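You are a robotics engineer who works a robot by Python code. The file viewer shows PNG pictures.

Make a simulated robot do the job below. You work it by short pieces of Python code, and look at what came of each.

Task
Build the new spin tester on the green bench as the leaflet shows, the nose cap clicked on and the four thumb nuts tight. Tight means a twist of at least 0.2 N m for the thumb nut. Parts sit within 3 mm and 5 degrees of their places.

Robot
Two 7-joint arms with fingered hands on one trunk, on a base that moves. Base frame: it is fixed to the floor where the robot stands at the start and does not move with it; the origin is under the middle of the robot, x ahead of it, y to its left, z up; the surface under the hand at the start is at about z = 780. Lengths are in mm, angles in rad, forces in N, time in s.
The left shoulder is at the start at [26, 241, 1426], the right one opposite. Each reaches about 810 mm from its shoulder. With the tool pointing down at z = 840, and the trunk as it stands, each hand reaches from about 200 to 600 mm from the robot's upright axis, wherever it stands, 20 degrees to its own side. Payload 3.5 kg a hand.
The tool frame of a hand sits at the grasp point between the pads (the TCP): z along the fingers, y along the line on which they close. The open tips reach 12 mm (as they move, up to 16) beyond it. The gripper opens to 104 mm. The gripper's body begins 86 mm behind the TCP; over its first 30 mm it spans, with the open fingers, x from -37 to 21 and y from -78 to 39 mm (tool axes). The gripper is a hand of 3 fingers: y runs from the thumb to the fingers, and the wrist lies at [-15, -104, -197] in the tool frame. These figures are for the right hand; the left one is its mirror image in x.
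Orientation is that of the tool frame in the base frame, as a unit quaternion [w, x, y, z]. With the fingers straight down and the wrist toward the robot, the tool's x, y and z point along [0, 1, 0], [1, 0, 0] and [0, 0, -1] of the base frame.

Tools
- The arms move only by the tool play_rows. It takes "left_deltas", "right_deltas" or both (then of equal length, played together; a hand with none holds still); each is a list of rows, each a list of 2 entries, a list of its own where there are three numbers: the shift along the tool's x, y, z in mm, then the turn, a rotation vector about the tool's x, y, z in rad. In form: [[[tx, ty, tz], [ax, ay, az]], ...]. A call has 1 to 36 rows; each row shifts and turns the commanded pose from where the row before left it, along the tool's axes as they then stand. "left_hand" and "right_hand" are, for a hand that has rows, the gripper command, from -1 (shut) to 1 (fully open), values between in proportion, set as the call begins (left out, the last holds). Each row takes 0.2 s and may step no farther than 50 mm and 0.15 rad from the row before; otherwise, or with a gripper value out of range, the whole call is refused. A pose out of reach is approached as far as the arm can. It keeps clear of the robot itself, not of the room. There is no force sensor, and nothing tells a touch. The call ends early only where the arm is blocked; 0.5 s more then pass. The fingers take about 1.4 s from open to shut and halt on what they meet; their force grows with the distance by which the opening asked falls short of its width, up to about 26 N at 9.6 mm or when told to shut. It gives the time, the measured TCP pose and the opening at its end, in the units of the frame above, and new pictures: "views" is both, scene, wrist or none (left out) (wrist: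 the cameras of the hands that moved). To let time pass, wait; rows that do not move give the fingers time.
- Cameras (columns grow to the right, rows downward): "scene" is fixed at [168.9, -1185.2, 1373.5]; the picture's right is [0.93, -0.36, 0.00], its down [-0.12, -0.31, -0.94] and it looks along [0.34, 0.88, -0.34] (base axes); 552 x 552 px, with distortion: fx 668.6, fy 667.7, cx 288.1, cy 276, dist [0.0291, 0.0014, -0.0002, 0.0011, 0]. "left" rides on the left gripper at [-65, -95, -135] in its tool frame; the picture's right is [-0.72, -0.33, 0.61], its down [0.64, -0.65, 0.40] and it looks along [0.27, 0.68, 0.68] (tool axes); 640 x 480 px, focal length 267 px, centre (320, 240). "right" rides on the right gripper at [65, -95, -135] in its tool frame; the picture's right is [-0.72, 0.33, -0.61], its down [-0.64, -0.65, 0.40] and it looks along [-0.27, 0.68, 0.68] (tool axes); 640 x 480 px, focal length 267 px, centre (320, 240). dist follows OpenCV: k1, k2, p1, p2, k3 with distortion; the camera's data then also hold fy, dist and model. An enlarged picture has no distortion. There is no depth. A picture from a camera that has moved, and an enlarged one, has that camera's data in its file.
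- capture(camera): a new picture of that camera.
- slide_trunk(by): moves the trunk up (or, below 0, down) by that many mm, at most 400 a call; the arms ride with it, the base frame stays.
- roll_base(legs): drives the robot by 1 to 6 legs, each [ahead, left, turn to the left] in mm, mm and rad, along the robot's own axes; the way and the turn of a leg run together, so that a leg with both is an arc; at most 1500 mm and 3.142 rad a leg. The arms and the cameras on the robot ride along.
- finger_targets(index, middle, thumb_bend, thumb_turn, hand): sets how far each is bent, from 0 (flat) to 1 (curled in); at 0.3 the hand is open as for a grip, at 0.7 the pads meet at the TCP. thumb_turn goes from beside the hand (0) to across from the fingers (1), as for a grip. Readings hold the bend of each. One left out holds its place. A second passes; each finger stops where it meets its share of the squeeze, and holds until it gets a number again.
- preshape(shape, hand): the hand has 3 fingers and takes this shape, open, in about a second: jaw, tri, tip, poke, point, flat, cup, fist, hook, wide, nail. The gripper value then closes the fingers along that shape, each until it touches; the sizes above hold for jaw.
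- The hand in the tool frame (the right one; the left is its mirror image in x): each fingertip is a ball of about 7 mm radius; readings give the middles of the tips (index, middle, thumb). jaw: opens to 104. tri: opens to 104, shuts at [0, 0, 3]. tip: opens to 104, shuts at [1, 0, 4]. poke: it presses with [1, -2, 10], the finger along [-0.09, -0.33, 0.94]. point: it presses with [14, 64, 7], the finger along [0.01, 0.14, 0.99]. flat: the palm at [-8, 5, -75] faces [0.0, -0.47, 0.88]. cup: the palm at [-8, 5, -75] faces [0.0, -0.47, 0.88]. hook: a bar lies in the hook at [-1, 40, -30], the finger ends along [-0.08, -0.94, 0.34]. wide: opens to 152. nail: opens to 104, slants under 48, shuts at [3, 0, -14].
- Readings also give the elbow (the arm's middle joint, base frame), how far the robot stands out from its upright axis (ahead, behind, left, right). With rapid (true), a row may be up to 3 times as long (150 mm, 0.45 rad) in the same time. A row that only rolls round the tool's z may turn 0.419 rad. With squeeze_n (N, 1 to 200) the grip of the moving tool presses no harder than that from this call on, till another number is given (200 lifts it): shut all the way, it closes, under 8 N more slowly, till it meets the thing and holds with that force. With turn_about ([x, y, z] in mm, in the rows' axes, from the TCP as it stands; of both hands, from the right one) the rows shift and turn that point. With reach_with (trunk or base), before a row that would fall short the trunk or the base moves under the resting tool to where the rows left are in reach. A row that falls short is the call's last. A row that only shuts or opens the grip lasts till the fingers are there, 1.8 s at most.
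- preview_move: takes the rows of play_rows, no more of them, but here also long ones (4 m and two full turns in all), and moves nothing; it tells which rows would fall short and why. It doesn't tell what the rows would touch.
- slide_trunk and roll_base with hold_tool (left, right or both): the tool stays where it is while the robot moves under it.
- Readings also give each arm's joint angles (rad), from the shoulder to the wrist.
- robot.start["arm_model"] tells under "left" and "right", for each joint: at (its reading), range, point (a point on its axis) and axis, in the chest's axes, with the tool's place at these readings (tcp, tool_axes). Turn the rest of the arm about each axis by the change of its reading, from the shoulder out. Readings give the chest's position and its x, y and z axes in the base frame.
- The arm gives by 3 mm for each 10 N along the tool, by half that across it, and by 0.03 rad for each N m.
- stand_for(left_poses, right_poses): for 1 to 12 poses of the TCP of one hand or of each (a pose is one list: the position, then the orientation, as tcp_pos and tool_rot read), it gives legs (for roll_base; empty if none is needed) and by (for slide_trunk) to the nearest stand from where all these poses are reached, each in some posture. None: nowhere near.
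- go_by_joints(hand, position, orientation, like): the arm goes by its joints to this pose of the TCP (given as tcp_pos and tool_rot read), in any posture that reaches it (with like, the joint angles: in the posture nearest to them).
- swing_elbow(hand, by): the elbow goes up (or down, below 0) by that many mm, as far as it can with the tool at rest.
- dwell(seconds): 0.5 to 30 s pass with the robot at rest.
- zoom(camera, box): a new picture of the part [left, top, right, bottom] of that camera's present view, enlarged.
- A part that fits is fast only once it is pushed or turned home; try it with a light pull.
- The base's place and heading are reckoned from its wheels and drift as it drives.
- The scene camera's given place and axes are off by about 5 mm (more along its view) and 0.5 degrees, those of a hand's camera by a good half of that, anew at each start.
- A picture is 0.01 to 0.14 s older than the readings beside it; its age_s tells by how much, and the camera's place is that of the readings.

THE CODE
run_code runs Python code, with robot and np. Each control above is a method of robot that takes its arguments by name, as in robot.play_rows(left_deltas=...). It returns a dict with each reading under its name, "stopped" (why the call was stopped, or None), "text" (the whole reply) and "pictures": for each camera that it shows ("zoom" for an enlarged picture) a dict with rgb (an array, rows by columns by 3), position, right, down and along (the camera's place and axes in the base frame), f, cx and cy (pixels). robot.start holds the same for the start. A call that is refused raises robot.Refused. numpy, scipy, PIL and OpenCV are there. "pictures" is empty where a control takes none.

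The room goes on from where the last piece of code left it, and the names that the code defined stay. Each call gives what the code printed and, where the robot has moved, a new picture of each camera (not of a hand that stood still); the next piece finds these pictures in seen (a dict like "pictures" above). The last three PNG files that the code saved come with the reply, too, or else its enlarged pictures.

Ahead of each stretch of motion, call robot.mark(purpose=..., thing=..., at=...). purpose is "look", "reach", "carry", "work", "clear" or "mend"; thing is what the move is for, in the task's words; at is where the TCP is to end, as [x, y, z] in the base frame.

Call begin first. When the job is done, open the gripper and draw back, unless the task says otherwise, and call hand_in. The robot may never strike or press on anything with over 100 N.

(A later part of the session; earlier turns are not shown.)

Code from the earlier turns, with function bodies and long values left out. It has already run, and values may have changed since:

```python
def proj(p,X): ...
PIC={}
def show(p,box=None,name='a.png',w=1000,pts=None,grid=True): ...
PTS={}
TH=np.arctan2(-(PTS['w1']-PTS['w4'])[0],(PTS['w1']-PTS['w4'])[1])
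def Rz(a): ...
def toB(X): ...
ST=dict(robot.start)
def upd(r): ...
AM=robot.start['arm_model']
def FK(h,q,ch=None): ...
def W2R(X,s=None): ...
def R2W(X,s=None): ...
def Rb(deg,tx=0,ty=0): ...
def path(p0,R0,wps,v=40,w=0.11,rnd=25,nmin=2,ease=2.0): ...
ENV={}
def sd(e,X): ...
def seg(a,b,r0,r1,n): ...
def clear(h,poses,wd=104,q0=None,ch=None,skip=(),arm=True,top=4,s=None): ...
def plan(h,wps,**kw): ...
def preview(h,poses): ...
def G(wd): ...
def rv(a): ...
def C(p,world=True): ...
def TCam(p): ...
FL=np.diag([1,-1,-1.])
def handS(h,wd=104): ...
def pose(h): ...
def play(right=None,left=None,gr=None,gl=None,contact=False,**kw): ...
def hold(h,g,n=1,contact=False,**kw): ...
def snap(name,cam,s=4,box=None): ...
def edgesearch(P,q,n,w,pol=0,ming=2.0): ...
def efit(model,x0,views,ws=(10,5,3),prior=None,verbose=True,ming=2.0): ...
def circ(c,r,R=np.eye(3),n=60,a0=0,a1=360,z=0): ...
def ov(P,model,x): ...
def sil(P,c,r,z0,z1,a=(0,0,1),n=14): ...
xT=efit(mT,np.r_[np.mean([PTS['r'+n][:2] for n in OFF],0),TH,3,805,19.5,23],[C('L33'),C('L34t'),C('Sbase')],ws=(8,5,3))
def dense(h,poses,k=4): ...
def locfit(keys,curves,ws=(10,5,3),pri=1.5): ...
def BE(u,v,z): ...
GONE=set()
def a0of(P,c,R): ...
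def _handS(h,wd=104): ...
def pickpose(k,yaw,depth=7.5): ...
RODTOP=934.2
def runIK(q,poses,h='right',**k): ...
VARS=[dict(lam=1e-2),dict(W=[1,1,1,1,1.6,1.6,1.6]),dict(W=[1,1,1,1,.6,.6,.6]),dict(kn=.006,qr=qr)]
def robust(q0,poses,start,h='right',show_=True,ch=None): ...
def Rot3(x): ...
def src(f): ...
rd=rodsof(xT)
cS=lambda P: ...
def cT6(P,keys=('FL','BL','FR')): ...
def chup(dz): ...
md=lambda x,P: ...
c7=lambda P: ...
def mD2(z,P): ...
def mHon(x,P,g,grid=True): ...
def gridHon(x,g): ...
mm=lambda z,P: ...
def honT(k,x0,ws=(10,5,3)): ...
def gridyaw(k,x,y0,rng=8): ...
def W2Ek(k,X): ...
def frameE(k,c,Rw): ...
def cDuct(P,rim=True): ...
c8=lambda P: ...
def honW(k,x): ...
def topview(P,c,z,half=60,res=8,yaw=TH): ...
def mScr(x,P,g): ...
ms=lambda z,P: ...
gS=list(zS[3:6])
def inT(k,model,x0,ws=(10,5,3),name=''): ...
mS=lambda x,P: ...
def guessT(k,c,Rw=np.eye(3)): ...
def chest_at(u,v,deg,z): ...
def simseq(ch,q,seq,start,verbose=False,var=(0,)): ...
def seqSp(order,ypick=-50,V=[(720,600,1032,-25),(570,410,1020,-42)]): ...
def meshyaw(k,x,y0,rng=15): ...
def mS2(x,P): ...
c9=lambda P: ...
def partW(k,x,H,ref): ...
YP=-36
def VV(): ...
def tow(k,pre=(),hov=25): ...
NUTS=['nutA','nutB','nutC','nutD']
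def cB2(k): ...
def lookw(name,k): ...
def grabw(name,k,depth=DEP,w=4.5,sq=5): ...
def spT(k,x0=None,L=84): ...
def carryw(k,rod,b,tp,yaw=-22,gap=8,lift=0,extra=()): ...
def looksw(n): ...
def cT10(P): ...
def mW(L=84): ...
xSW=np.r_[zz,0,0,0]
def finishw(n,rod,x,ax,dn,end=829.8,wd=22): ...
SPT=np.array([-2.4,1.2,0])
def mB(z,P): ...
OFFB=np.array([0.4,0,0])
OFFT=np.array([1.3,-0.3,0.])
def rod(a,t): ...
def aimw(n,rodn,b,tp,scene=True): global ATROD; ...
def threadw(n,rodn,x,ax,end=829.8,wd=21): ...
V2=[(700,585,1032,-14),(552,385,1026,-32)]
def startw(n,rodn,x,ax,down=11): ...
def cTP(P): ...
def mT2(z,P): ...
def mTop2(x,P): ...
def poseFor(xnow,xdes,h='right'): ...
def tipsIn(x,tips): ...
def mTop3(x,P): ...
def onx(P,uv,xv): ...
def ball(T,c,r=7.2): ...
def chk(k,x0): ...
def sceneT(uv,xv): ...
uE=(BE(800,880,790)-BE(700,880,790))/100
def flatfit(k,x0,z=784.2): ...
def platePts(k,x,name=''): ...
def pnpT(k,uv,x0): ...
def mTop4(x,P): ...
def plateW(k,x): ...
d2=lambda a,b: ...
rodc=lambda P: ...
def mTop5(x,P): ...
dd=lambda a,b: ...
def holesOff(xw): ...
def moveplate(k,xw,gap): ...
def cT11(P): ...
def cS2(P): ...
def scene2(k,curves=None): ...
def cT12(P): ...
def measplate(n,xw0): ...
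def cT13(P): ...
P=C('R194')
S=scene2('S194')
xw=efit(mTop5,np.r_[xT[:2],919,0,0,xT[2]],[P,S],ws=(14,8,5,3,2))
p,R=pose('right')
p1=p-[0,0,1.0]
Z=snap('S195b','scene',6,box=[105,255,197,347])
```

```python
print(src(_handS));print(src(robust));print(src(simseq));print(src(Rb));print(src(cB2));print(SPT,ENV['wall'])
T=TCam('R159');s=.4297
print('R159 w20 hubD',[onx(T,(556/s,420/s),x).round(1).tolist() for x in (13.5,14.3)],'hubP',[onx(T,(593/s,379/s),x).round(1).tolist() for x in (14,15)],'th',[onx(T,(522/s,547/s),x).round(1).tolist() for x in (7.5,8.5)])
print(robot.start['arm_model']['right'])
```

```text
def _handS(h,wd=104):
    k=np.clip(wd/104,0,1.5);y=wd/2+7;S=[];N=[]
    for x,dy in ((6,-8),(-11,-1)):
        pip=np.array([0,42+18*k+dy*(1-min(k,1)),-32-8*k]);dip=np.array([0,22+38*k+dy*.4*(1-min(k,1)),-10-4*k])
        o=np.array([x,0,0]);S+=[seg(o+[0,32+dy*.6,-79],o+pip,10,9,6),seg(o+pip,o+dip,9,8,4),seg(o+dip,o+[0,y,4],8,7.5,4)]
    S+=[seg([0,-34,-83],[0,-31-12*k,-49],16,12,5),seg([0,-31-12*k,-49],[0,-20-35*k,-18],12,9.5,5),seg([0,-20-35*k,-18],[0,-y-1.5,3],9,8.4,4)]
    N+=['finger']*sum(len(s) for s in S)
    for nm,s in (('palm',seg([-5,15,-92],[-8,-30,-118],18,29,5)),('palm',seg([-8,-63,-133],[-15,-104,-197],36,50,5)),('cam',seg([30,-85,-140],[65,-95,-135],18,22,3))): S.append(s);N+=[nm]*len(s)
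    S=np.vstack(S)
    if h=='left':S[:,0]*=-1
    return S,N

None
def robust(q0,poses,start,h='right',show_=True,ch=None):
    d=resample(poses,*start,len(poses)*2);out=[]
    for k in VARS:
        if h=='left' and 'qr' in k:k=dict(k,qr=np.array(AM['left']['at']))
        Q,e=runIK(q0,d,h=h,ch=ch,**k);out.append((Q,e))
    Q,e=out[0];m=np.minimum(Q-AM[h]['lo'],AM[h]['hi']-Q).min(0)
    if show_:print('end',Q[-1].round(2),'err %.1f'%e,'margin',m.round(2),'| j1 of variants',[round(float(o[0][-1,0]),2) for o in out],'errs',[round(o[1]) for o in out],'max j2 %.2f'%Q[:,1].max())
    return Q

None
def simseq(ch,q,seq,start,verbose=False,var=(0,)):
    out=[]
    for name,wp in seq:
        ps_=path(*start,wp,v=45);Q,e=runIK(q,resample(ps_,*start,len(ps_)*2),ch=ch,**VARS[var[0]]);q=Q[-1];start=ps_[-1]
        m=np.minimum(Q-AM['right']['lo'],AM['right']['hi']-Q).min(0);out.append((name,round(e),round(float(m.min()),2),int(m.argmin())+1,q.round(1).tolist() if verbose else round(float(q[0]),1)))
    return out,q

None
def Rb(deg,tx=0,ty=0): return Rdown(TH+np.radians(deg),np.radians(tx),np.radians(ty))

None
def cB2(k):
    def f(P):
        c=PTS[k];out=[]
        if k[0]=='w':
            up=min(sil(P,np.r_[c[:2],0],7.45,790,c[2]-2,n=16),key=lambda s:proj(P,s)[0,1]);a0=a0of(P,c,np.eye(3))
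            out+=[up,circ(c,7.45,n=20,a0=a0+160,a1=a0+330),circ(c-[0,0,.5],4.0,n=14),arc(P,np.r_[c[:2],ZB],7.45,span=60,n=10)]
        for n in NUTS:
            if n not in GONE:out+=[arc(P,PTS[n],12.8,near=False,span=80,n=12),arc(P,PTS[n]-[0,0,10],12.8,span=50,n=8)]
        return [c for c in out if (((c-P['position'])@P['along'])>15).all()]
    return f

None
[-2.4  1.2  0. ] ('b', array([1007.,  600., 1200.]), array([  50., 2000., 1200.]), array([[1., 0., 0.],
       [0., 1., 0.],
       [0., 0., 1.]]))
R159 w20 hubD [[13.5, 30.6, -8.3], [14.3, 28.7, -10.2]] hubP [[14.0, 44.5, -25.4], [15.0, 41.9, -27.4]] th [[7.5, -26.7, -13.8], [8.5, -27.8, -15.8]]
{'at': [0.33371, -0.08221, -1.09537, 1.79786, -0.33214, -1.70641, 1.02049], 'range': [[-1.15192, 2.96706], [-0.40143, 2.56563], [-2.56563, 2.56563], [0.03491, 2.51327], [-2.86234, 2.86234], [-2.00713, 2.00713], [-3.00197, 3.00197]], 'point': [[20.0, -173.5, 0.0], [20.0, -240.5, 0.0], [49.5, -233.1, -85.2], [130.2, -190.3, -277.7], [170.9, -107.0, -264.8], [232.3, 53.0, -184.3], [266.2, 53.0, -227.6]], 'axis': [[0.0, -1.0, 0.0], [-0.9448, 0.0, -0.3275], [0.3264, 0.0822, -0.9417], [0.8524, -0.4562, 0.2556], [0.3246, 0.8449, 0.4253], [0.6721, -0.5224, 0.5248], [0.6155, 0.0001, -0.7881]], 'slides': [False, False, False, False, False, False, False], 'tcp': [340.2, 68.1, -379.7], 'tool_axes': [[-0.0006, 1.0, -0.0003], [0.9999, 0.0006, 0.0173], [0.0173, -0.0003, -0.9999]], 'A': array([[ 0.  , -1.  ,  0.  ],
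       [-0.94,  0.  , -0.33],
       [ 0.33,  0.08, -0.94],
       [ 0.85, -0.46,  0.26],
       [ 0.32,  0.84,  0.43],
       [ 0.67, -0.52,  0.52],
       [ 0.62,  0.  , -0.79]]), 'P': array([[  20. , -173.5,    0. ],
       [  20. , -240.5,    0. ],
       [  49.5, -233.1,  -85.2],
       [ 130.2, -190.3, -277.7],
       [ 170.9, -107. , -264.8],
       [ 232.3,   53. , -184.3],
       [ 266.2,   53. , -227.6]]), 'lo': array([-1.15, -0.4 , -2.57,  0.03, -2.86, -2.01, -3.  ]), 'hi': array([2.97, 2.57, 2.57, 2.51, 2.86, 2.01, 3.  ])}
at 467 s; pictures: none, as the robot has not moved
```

```python
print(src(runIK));print(VARS)
ENV['top']=('b',np.r_[toB(np.r_[xT[:2],0])[:2],915.2],np.array([75,75,2.4]),Rz(xT[2]-TH));ENV['tcollar']=('c',toB(np.r_[xT[:2],0])[:2],56,917,927.7)
NC=np.array([-2.4,0.6,0])
def nutpose(rn,yaw,zb):
    """ball centres at height zb round rod rn"""
    R_=Rb(yaw);return W2R(np.r_[rd[rn][:2],zb])+OFFT-R_@(NC+[0,0,3.5]),R_
q0=np.array(ST['right_joint angles'])
for rn in ('FL','FR','BL','BR'):
    ps=path(*pose('right'),[nutpose(rn,0,940)],v=30);Q,e=runIK(q0,ps,**VARS[0]);qa=Q[-1]
    for sg in (1,-1):
        q=qa;row=[]
        for y in range(0,sg*135,sg*15):
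            Q,e=runIK(q,[nutpose(rn,y-sg*d_,930) for d_ in (10,5,0)],**VARS[0]);q=Q[-1]
            m=np.minimum(q-AM['right']['lo'],AM['right']['hi']-q);_,_,pts,_=FK('right',q,None)
            S_,N_=handS('right',30);p_,R_=nutpose(rn,y,930);X=np.vstack([S_[:,:3]@R_.T+p_]);A=np.vstack([seg(pts[1],pts[3],60,62,6),seg(pts[3],pts[5],62,48,7)]);X=np.vstack([X,A[:,:3]]);r_=np.r_[S_[:,3],A[:,3]];NN=N_+['arm']*len(A)
            Xb=toB(R2W(X));best=min(((sd(ENV[n],Xb)-r_).min(),n,NN[(sd(ENV[n],Xb)-r_).argmin()]) for n in ('wall','leafK','feathers','speed','cans'))
            row.append('%d:e%d m%.1f/j%d %s%d%s'%(y,e,m.min(),m.argmin()+1,best[1][:2],best[0],best[2][0]))
        print(rn,' | '.join(row))
```

```text
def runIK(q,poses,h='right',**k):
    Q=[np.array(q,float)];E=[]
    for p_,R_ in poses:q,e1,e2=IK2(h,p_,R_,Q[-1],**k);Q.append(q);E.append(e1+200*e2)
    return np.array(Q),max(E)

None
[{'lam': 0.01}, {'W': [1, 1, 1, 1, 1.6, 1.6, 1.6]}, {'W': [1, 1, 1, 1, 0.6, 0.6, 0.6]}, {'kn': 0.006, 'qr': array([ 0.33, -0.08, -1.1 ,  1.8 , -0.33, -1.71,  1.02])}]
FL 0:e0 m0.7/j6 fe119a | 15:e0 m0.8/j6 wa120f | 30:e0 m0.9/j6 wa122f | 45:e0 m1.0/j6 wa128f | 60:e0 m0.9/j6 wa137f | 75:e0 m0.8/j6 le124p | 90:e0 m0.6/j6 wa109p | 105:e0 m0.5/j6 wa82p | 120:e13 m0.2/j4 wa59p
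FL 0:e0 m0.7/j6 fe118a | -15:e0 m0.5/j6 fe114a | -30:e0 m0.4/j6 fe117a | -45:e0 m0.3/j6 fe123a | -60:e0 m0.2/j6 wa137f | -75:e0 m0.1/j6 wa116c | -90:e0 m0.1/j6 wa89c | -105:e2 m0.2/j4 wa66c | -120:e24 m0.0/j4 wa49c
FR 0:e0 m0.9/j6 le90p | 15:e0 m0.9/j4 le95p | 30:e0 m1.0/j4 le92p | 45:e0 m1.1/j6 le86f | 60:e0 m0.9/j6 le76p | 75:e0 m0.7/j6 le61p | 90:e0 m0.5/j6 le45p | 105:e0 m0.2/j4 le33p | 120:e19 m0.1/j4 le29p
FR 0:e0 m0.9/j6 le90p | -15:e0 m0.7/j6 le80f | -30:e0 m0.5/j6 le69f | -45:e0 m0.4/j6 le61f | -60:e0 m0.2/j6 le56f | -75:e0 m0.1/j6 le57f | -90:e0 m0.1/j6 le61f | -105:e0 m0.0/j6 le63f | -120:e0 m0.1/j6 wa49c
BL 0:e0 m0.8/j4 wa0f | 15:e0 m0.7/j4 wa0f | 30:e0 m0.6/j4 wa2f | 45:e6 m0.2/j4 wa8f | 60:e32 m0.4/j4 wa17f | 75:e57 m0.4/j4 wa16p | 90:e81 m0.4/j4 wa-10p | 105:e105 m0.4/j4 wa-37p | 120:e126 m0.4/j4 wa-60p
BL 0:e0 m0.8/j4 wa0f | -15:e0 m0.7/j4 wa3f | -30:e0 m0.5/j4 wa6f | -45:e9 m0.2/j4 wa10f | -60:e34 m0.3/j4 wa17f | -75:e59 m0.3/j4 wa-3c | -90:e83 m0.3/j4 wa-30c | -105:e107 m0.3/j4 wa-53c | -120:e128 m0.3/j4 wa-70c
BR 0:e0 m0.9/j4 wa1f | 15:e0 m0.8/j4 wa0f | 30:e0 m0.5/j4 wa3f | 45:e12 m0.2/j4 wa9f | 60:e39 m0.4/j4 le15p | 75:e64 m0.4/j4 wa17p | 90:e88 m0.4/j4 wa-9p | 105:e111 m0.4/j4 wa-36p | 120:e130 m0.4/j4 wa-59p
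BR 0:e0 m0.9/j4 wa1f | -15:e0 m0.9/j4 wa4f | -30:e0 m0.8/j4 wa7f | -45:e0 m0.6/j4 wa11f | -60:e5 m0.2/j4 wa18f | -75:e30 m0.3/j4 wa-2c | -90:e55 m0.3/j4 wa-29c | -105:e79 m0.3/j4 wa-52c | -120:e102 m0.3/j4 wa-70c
at 467 s; pictures: none, as the robot has not moved
```

```python
def nutpick(k,yaw=YP,depth=4.2):
    R_=Rb(yaw);return W2R(PTS[k])+OFFB-R_@NC+[0,0,3.5-depth],R_
p,R=pose('right');pg,Rg=nutpick('nutC')
wp=[(p+[0,0,22],R,12),(p+[-5,-3,70],Rb(-3),30)]+VV()+[(pg+[0,0,90],Rg)]
pr=plan('right',wp,v=44,rnd=16);clear('right',dense('right',pr,2)[10:],36,top=5,skip=('table',));robust(ST['right_joint angles'],pr+[(pg,Rg)],pose('right'));print(len(pr));preview('right',pr+[(pg+[0,0,45],Rg),(pg,Rg)])
print([ (toB(R2W(a[0])).round().tolist()) for a in pr[:8]])
```

```text
right clear: [('rodFR', 51, 'finger', 0), ('tcollar', 56, 'finger', 0), ('top', 65, 'finger', 0), ('feathers', 66, 'finger', 19), ('wFR', 70, 'finger', 0)] ('ikerr 0.1', 'q', [-0.85, 0.19, 1.07, 1.97, 0.67, -0.91, 0.29], 'elbow', [110.0, 461.0, 1116.0])
end [-0.72  0.18  0.93  1.69  0.6  -0.69  0.2 ] err 0.2 margin [0.29 0.58 1.45 0.17 2.19 0.43 2.02] | j1 of variants [-0.72, -0.72, -0.73, -0.69] errs [0, 0, 0, 0] max j2 1.01
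19
every row is in reach
[[780.0, 675.0, 911.0], [780.0, 675.0, 920.0], [780.0, 675.0, 933.0], [777.0, 674.0, 961.0], [765.0, 662.0, 985.0], [741.0, 633.0, 1003.0], [716.0, 604.0, 1021.0], [691.0, 573.0, 1032.0]]
at 467 s; pictures: scene
```

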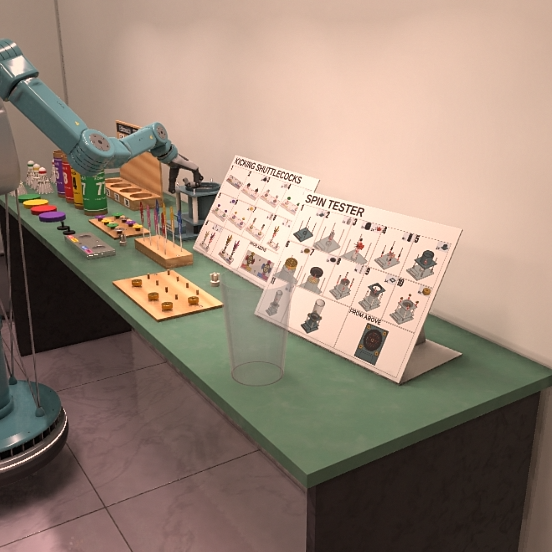

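```python
robot.mark(purpose='reach',thing='thumb nut',at=[float(v) for v in pg])
r=play(right=pr)
r=upd(robot.preshape(shape='jaw',hand='right'))
r=play(right=plan('right',[(pg+[0,0,28],Rg)],v=14,ease=2),gr=G(42),squeeze_n=20)
if ST['right_width']>46:hold('right',G(42),1)
snap('R196','right');P=C('R196')
show(P,box=[600,700,1900,1920],name='b.png',pts=[proj(P,c) for c in cB2('nutC')(P)],w=1100)
Z=snap('S196','scene',6,box=[150,130,242,222]);S=scene2('S196');xw=efit(mTop5,np.r_[xT[:2],917.6,0,0,xT[2]],[S],ws=(4,2.5),prior=[1,.5,3,.01,.01,.004]);holesOff(xw);show(S,box=[120,260,470,520],name='c.png',w=1200,pts=ov(S,mTop5,xw));
```

```text
right meas-cmd [-1.8  1.1  0.3] [-0.03 -0.14  0.08]
right t 471.3 tcp [372.13 375.8  891.47] benchW [456.1 296.4 891.5] yaw/tilt [-35.93  -0.12   0.03] w 36.8 q [-0.859, 0.185, 1.068, 1.97, 0.677, -0.911, 0.288] elbowB [ 110.  460. 1118.] tips [[2.2, 26.3, -14.3], [-9.0, -3.8, -47.5], [2.2, -26.7, -14.6]]
right meas-cmd [ 1.1 -0.3  0.6] [-0.05 -0.13  0.07]
right t 474.4 tcp [374.04 374.83 829.58] benchW [457.8 295.1 829.6] yaw/tilt [-35.96  -0.08   0.  ] w 41.0 q [-0.764, 0.178, 0.972, 1.782, 0.616, -0.764, 0.225] elbowB [ 125.  470. 1095.] tips [[5.8, 26.8, 3.6], [-11.1, 27.2, 4.3], [-0.2, -28.2, 3.1]]
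b.png origin 600 700 scale 0.8462
fit [671.88 845.49 918.15  -0.     0.     0.21] inliers 136 of 203 rms 0.31
   FL [0.18 0.37] above tip -19.99;   FR [-0.43  0.37] above tip -19.93;   BL [ 0.17 -0.24] above tip -20.16;   BR [-0.44 -0.24] above tip -20.1; yaw -0.29
c.png origin 120 260 scale 3.4286
at 474 s; pictures: scene, right, b.png, c.png
```

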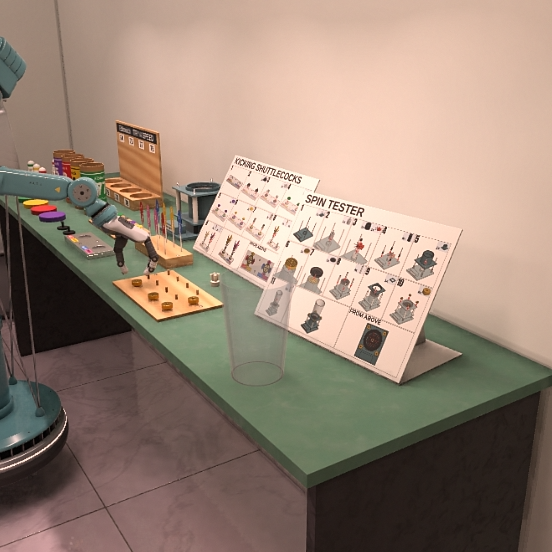

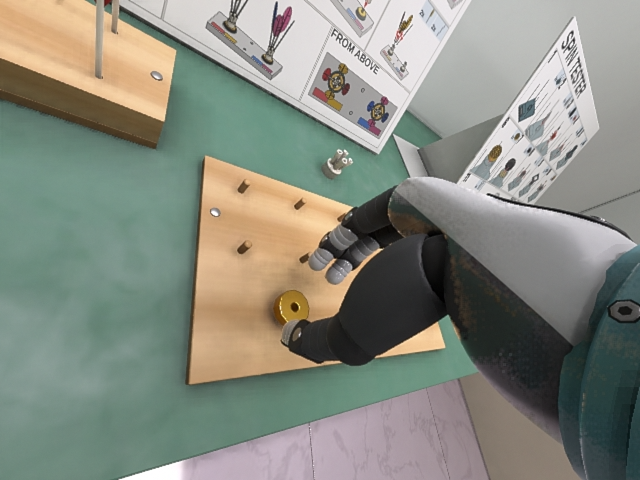

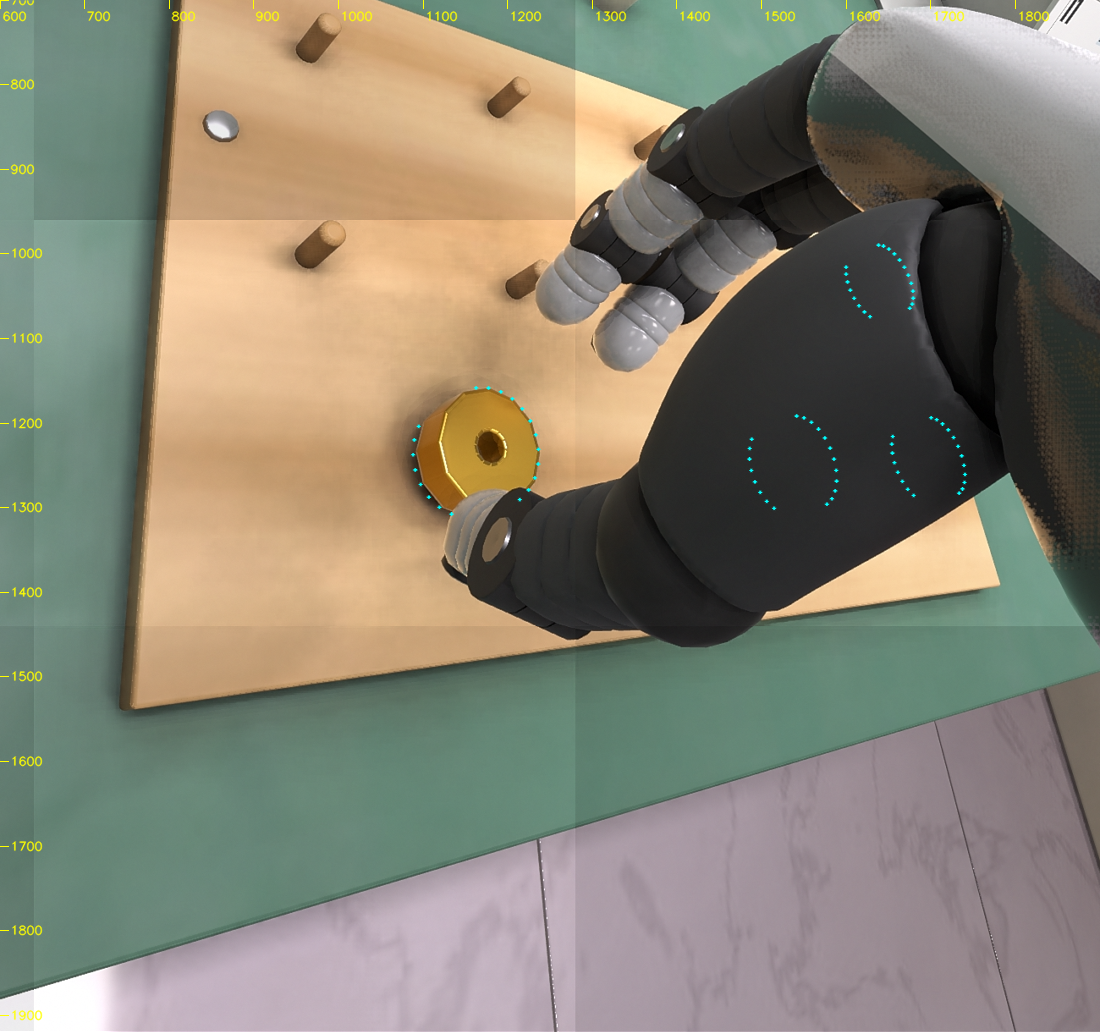

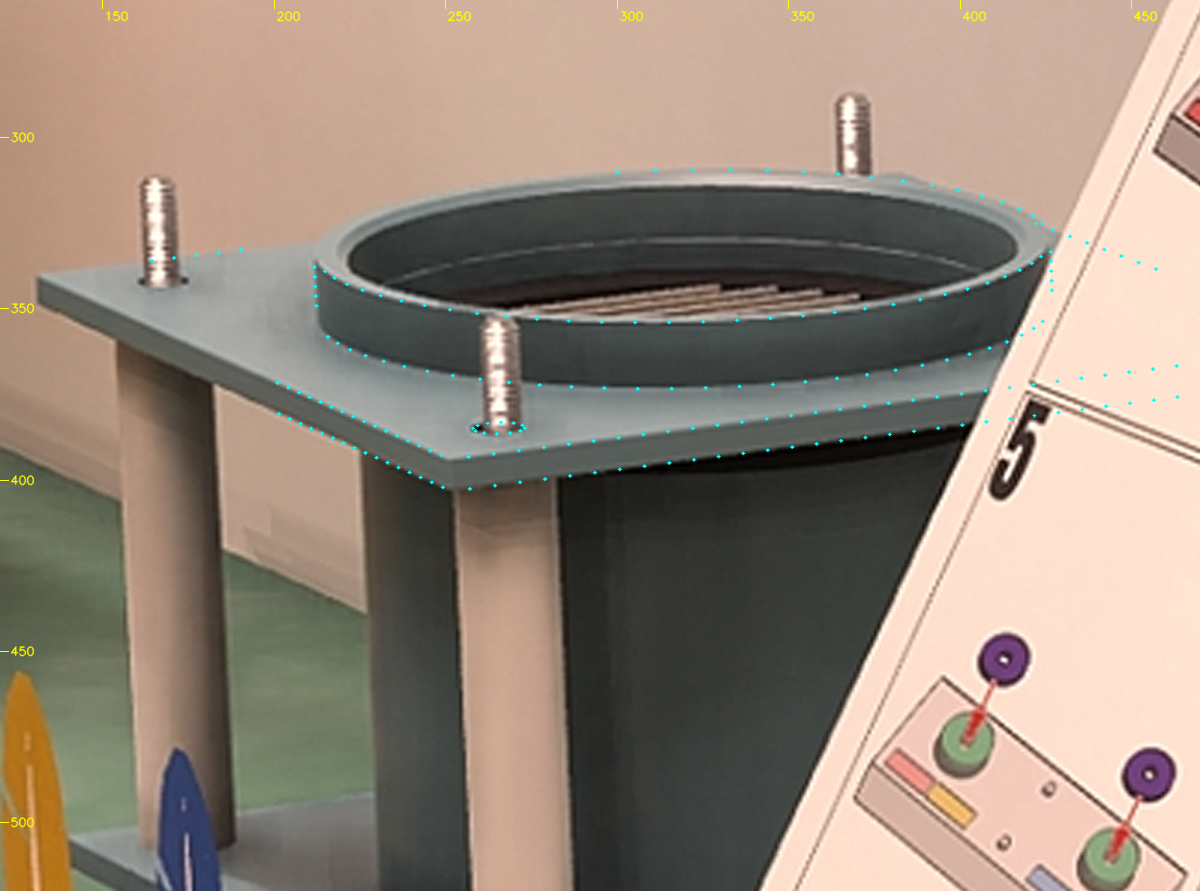

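```python
PLT=918.2
GN=np.array([13.0,3.45,10.0])
def poly(c,r,R_,n=12,m=4,a0=None,span=360,z=0):
    out=[]
    for i in range(n):
        am=(i+.5)*360/n
        if a0 is not None and abs((am-a0+180)%360-180)>span/2:continue
        a,b=np.radians([i*360/n,(i+1)*360/n]);A=np.array([r*np.cos(a),r*np.sin(a),z]);B_=np.array([r*np.cos(b),r*np.sin(b),z])
        out.append(np.linspace(A+(B_-A)*.18,A+(B_-A)*.82,m)@R_.T+c)
    return out
def mNut(x,P):
    R_=Rot3(x[3:6]);c=np.array(x[:3]);r,rh,H=(x[6:9] if len(x)>6 else GN);a0=a0of(P,c,R_)
    out=poly(c,r,R_)+[circ(c,rh,R_,20)]
    low=poly(c,r,R_,z=-H)
    for i,l in enumerate(low):
        am=(i+.5)*30
        out.append(l if abs((am-a0+180)%360-180)<75 else l+np.array([0,0,1e4]))
    return out
Z=snap('R196z','right',6,box=[240,270,346,350]);T=TCam('R196z')
xg=guessT('R196',PTS['nutC'],np.eye(3));print(FL@xg[:3])
def nutfit(k,xg,scan=True,ws=(12,8,5,3),pri=(3,3,3,.05,.05,1),name=''):
    T=TCam(k)
    def m(x,P):
        Q=dict(P);Q.update(position=FL.T@P['position'],right=FL.T@P['right'],down=FL.T@P['down'],along=FL.T@P['along'])
        R_=Rot3(x[3:6]);c=np.array(x[:3]);r,rh,H=(x[6:9] if len(x)>6 else GN)
        out=poly(c,r,R_)+[circ(c,rh,R_,20)]+[l for i,l in enumerate(poly(c,r,R_,z=-H)) if i in vis]
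        return [c_@FL.T for c_ in out]
    best=None
    for da in ((0,6,12,18,24) if scan else (0,)):
        x0=np.array(xg,float);x0[5]+=np.radians(da);d=Rot3(x0[3:6]).T@(FL.T@T['position']-x0[:3]);a0=np.degrees(np.arctan2(d[1],d[0]))
        vis=[i for i in range(12) if abs(((i+.5)*30-a0+180)%360-180)<70]
        x=efit(m,x0,[T],ws=ws,prior=list(pri)+[.4,.4,.4][:len(x0)-6],verbose=False);sc=0
        for c in m(x,T):
            q=proj(T,c);t=np.gradient(q,axis=0);nn=np.c_[t[:,1],-t[:,0]];nn/=np.linalg.norm(nn,axis=1)[:,None]+1e-9
            d_,ok=edgesearch(T,q,nn,3);sc+=int((ok&(np.abs(d_)<.8)).sum())
        if best is None or sc>best[0]:best=(sc,x,[proj(T,c) for c in m(x,T)])
    print(name or k,'nut in tool',(FL@best[1][:3]).round(2),'ang',np.degrees(best[1][3:6]).round(1),best[1][6:].round(2),'score',best[0]);return best[1],best[2]
xn,cv=nutfit('R196z',np.r_[xg,GN],pri=(3,3,.5,.004,.004,1))
show(Z,name='a.png',w=1100,pts=cv);
```

```text
[-2.64 -0.41 27.63]
R196z nut in tool [-3.02 -0.24 27.66] ang [  0.2  -0.8 -60.2] [12.84  3.36  9.54] score 61
a.png origin 0 0 scale 1.7188
at 474 s; pictures: a.png
```

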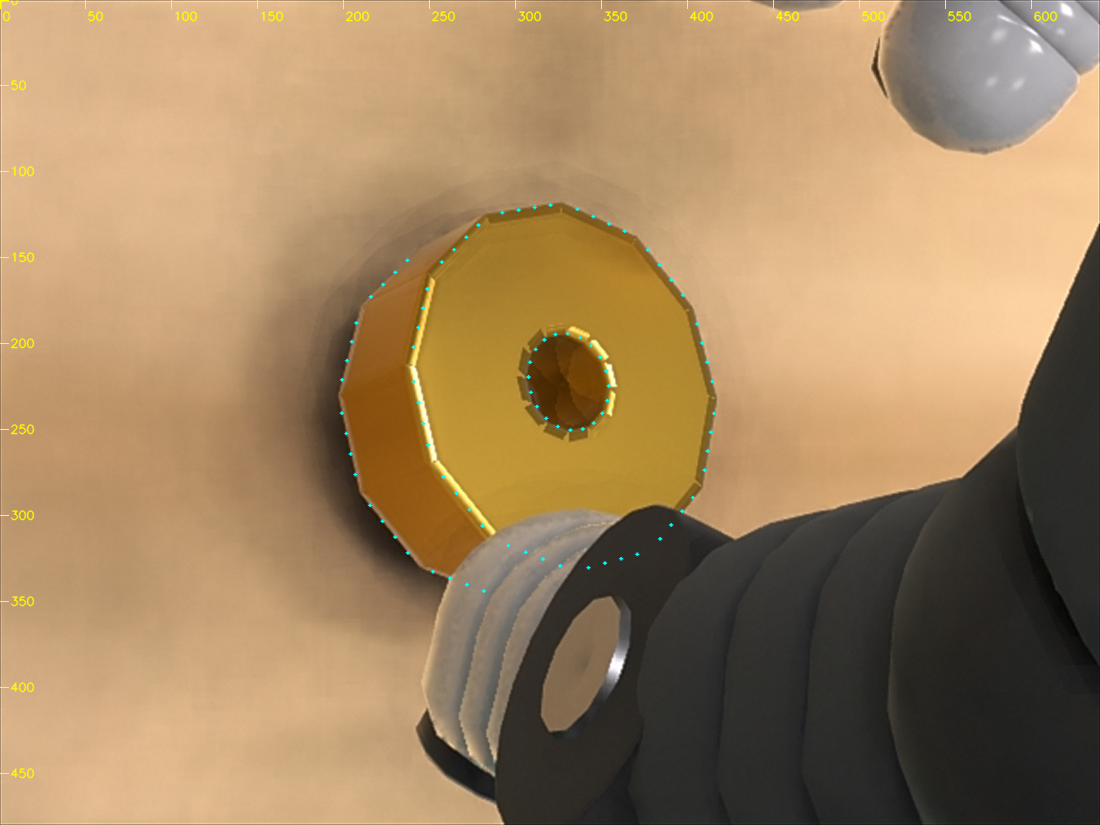

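```python
GN=np.array([12.85,3.36,9.55]);NC=np.array([-2.6,0.7,0])
def grabn(xn,depth=4.4,sq=7):
    p,R=pose('right');t=FL@xn[:3];pg=p+R@t-R@(NC+[0,0,3.5-depth])
    play(right=plan('right',[(pg+[0,0,14],R,9),(pg,R,8)],rnd=4,ease=1.5))
    hold('right',G(14),1,contact=True,squeeze_n=sq)
    if ST['right_width']>27:hold('right',G(14),1,contact=True)
grabn(xn)
p,R=pose('right')
robot.mark(purpose='carry',thing='thumb nut',at=BE(780,739,940).tolist())
play(right=plan('right',[(p+[0,0,20],R)],v=8,ease=1.5))
Z=snap('R197z','right',6,box=[260,255,366,335]);xg=np.r_[FL.T@(NC+[0,0,-.9]),0,0,xn[5]]
xn2,cv=nutfit('R197z',xg,pri=(3,3,1.5,.08,.08,1));show(Z,name='a.png',w=1100,pts=cv);
Z=snap('S197','scene',6,box=[90,230,182,322]);show(Z,box=[150,150,450,400],name='c.png',w=1000);
```

```text
right meas-cmd [ 0.1 -0.2 -0.2] [-0.02 -0.09  0.04]
right t 475.7 tcp [373.07 374.71 800.94] benchW [456.8 295.2 800.9] yaw/tilt [-35.94  -0.13   0.01] w 42.1 q [-0.726, 0.178, 0.934, 1.686, 0.606, -0.688, 0.192] elbowB [ 134.  477. 1085.] tips [[6.4, 27.9, 4.0], [-11.1, 27.2, 4.3], [0.5, -29.7, 2.7]]
right meas-cmd [-0.  -0.1  0. ] [-0.02 -0.05  0.02]
right t 476.9 tcp [373.07 374.71 800.94] benchW [456.8 295.2 800.9] yaw/tilt [-35.94  -0.13   0.01] w 21.5 q [-0.726, 0.178, 0.934, 1.686, 0.606, -0.689, 0.192] elbowB [ 134.  477. 1085.] tips [[6.1, 16.6, 4.4], [-11.0, 16.7, 2.5], [0.4, -16.9, 2.0]]
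right meas-cmd [ 1.   0.3 -0.6] [ 0.02 -0.06  0.07]
right t 478.0 tcp [373.43 374.82 820.73] benchW [457.2 295.2 820.7] yaw/tilt [-35.91  -0.15   0.02] w 22.4 q [-0.752, 0.178, 0.958, 1.752, 0.611, -0.74, 0.216] elbowB [ 128.  473. 1088.] tips [[6.1, 16.6, 4.4], [-11.0, 16.7, 2.5], [0.4, -16.9, 2.0]]
R197z nut in tool [-2.57  1.21 -0.28] ang [  2.1  -0.2 -51.1] [] score 34
a.png origin 0 0 scale 1.7188
c.png origin 150 150 scale 3.3333
at 478 s; pictures: scene, right, a.png, c.png
```

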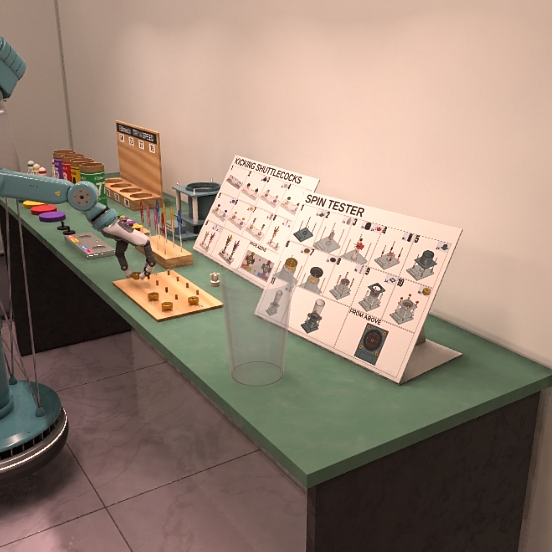

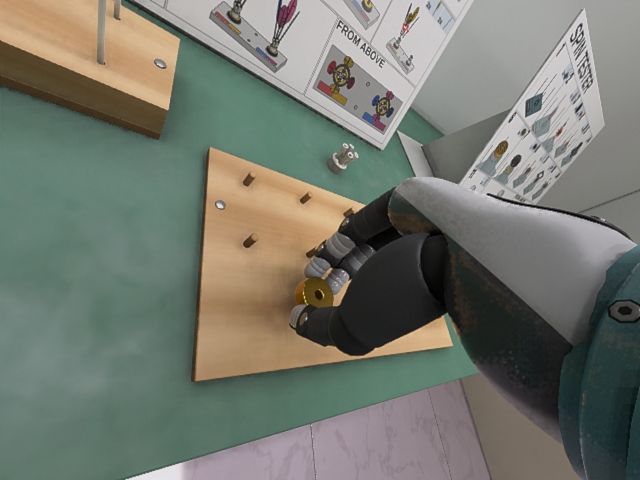

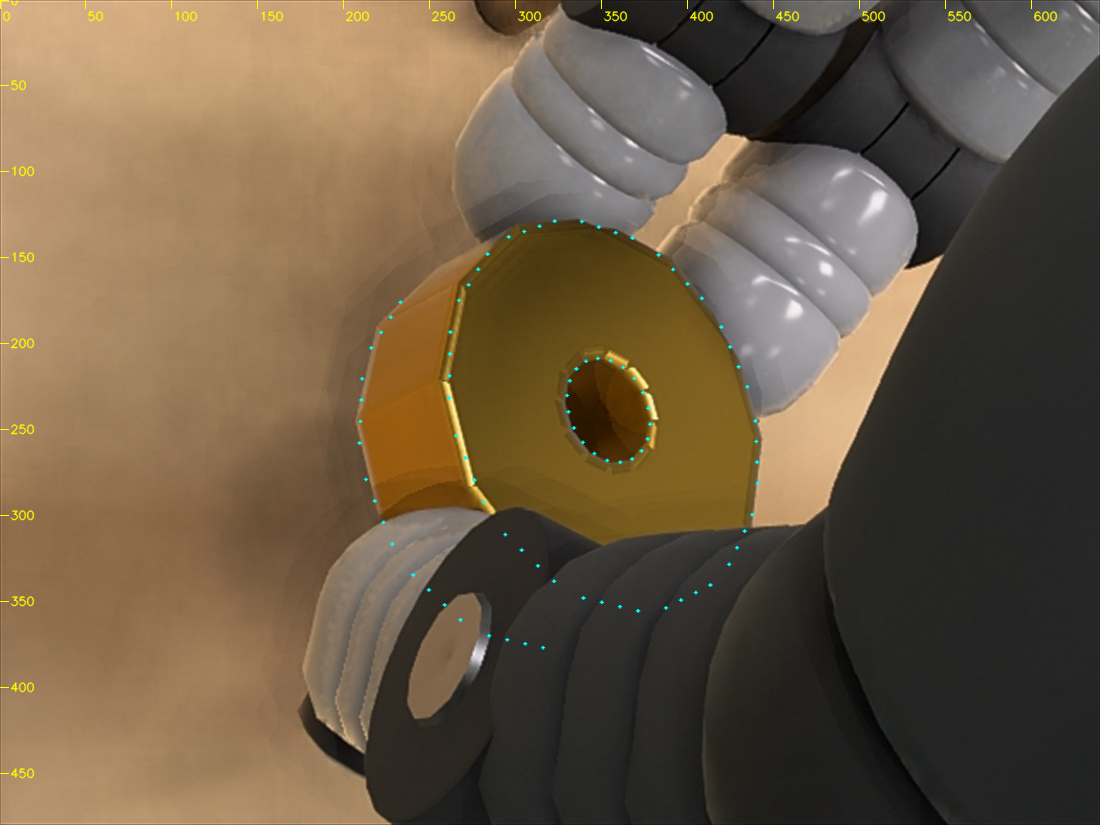

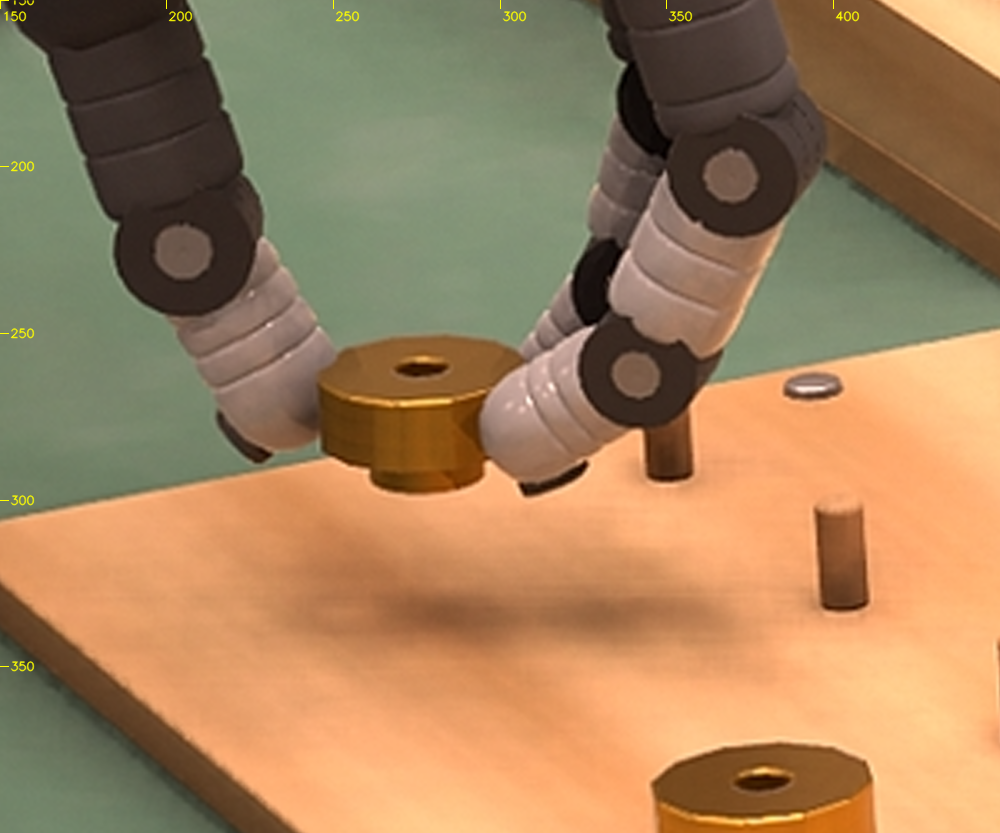

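```python
def nutat(rn,yaw,zbot,xn,tilt=True):
    """TCP pose with the held nut's boss bottom at zbot over rod rn, nut axis upright"""
    R0=Rb(yaw);a=FL@Rot3(xn[3:6])[:,2] if tilt else np.array([0,0,-1.]);Rt=rv(np.cross(R0@a,[0,0,1.]))@R0
    return W2R(np.r_[rd[rn][:2],zbot+14])+OFFT-Rt@(FL@xn[:3]),Rt
xq=xn2.copy();xq[3:5]*=0.5
pt,Rt_=nutat('FL',95,RODTOP+7,xq)
p,R=pose('right')
for nm,vv in (('same',VV()[::-1]),('spread',[(BE(552,385,1026),Rb(-28)),(BE(700,590,1032),Rb(25))])):
    wp=[(np.r_[p[:2],940],R)]+vv+[(pt+[-8,-12,22],Rz(-.1)@Rt_,36),(pt,Rt_,10)]
    pr=plan('right',wp,v=42,w=0.135,rnd=18,ease=2.5);print(nm,len(pr))
    tail=[nutat('FL',y,PLT,xq) for y in range(95,0,-8)]
    Q=robust(ST['right_joint angles'],pr+tail,(p,R));print(Q[2*len(pr)].round(2));clear('right',dense('right',pr,2)[8:],24,top=4,skip=('table','nutC'));preview('right',pr)
```

```text
same 31
end [ 0.5   0.66 -0.41  1.61  0.36 -1.23  0.67] err 0.2 margin [0.24 0.58 1.41 0.17 1.38 0.46 1.54] | j1 of variants [0.5, 0.5, 0.5, 0.45] errs [0, 0, 0, 0] max j2 1.17
[ 0.94  0.66 -0.53  0.85  1.47 -1.45 -1.39]
right clear: [('rodFL', 17, 'finger', 53), ('tcollar', 19, 'finger', 53), ('top', 26, 'finger', 53), ('wFL', 33, 'finger', 53)] ('ikerr 0.1', 'q', [0.94, 0.66, -0.52, 0.85, 1.46, -1.45, -1.4], 'elbow', [537.0, 561.0, 1165.0])
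every row is in reach
spread 27
end [ 0.52  0.69 -0.46  1.61  0.38 -1.22  0.7 ] err 0.2 margin [0.24 0.58 1.41 0.2  1.35 0.57 1.54] | j1 of variants [0.52, -1.17, 0.53, 0.46] errs [0, 97, 0, 0] max j2 1.46
[ 0.95  0.67 -0.56  0.85  1.5  -1.44 -1.39]
right clear: [('rodFL', 17, 'finger', 45), ('tcollar', 19, 'finger', 45), ('top', 26, 'finger', 45), ('wFL', 33, 'finger', 45)] ('ikerr 0.1', 'q', [0.95, 0.67, -0.56, 0.85, 1.5, -1.44, -1.39], 'elbow', [537.0, 558.0, 1168.0])
every row is in reach
at 478 s; pictures: scene
```

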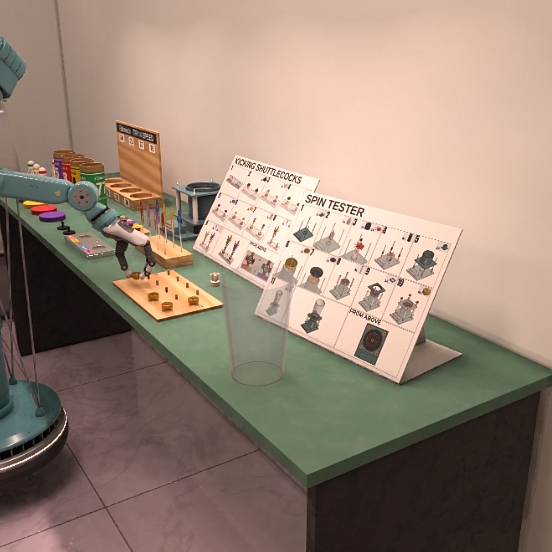

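```python
wp=[(np.r_[p[:2],940],R)]+VV()[::-1]+[(pt+[-8,-12,22],Rz(-.1)@Rt_,36),(pt,Rt_,10)]
pr=plan('right',wp,v=42,w=0.135,rnd=18,ease=2.5)
GONE.add('nutC');ENV.pop('nutC',None)
robot.mark(purpose='carry',thing='thumb nut',at=[float(v) for v in pt-[0,0,20]])
r=play(right=pr)
snap('R198','right');snap('R198z','right',6,box=[250,255,356,335]);snap('S198','scene',6,box=[150,130,242,222])
xn3,cv=nutfit('R198z',xn2,pri=(2,2,1.5,.06,.06,1))
show(PIC['R198z'],name='a.png',w=1000,pts=cv);P=C('R198');show(P,name='b.png',w=1200,pts=[proj(P,c) for c in cT13(P)]);show(scene2('S198'),box=[20,150,370,450],name='c.png',w=1100);
```

```text
right meas-cmd [ 0.7  0.3 -1.1] [0.31 0.35 0.02]
right t 484.6 tcp [609.38 868.82 954.09] benchW [779.8 737.6 954.1] yaw/tilt [95.02 -1.39  0.1 ] w 22.4 q [0.932, 0.644, -0.478, 0.838, 1.431, -1.475, -1.403] elbowB [ 537.  566. 1162.] tips [[6.1, 16.6, 4.4], [-11.0, 15.3, 2.7], [0.4, -16.9, 2.0]]
R198z nut in tool [-4.13  3.61  3.44] ang [  0.6  -1.6 -31. ] [] score 38
a.png origin 0 0 scale 1.5625
b.png origin 0 0 scale 0.4688
c.png origin 20 150 scale 3.1429
at 485 s; pictures: scene, right, a.png, b.png, c.png
```

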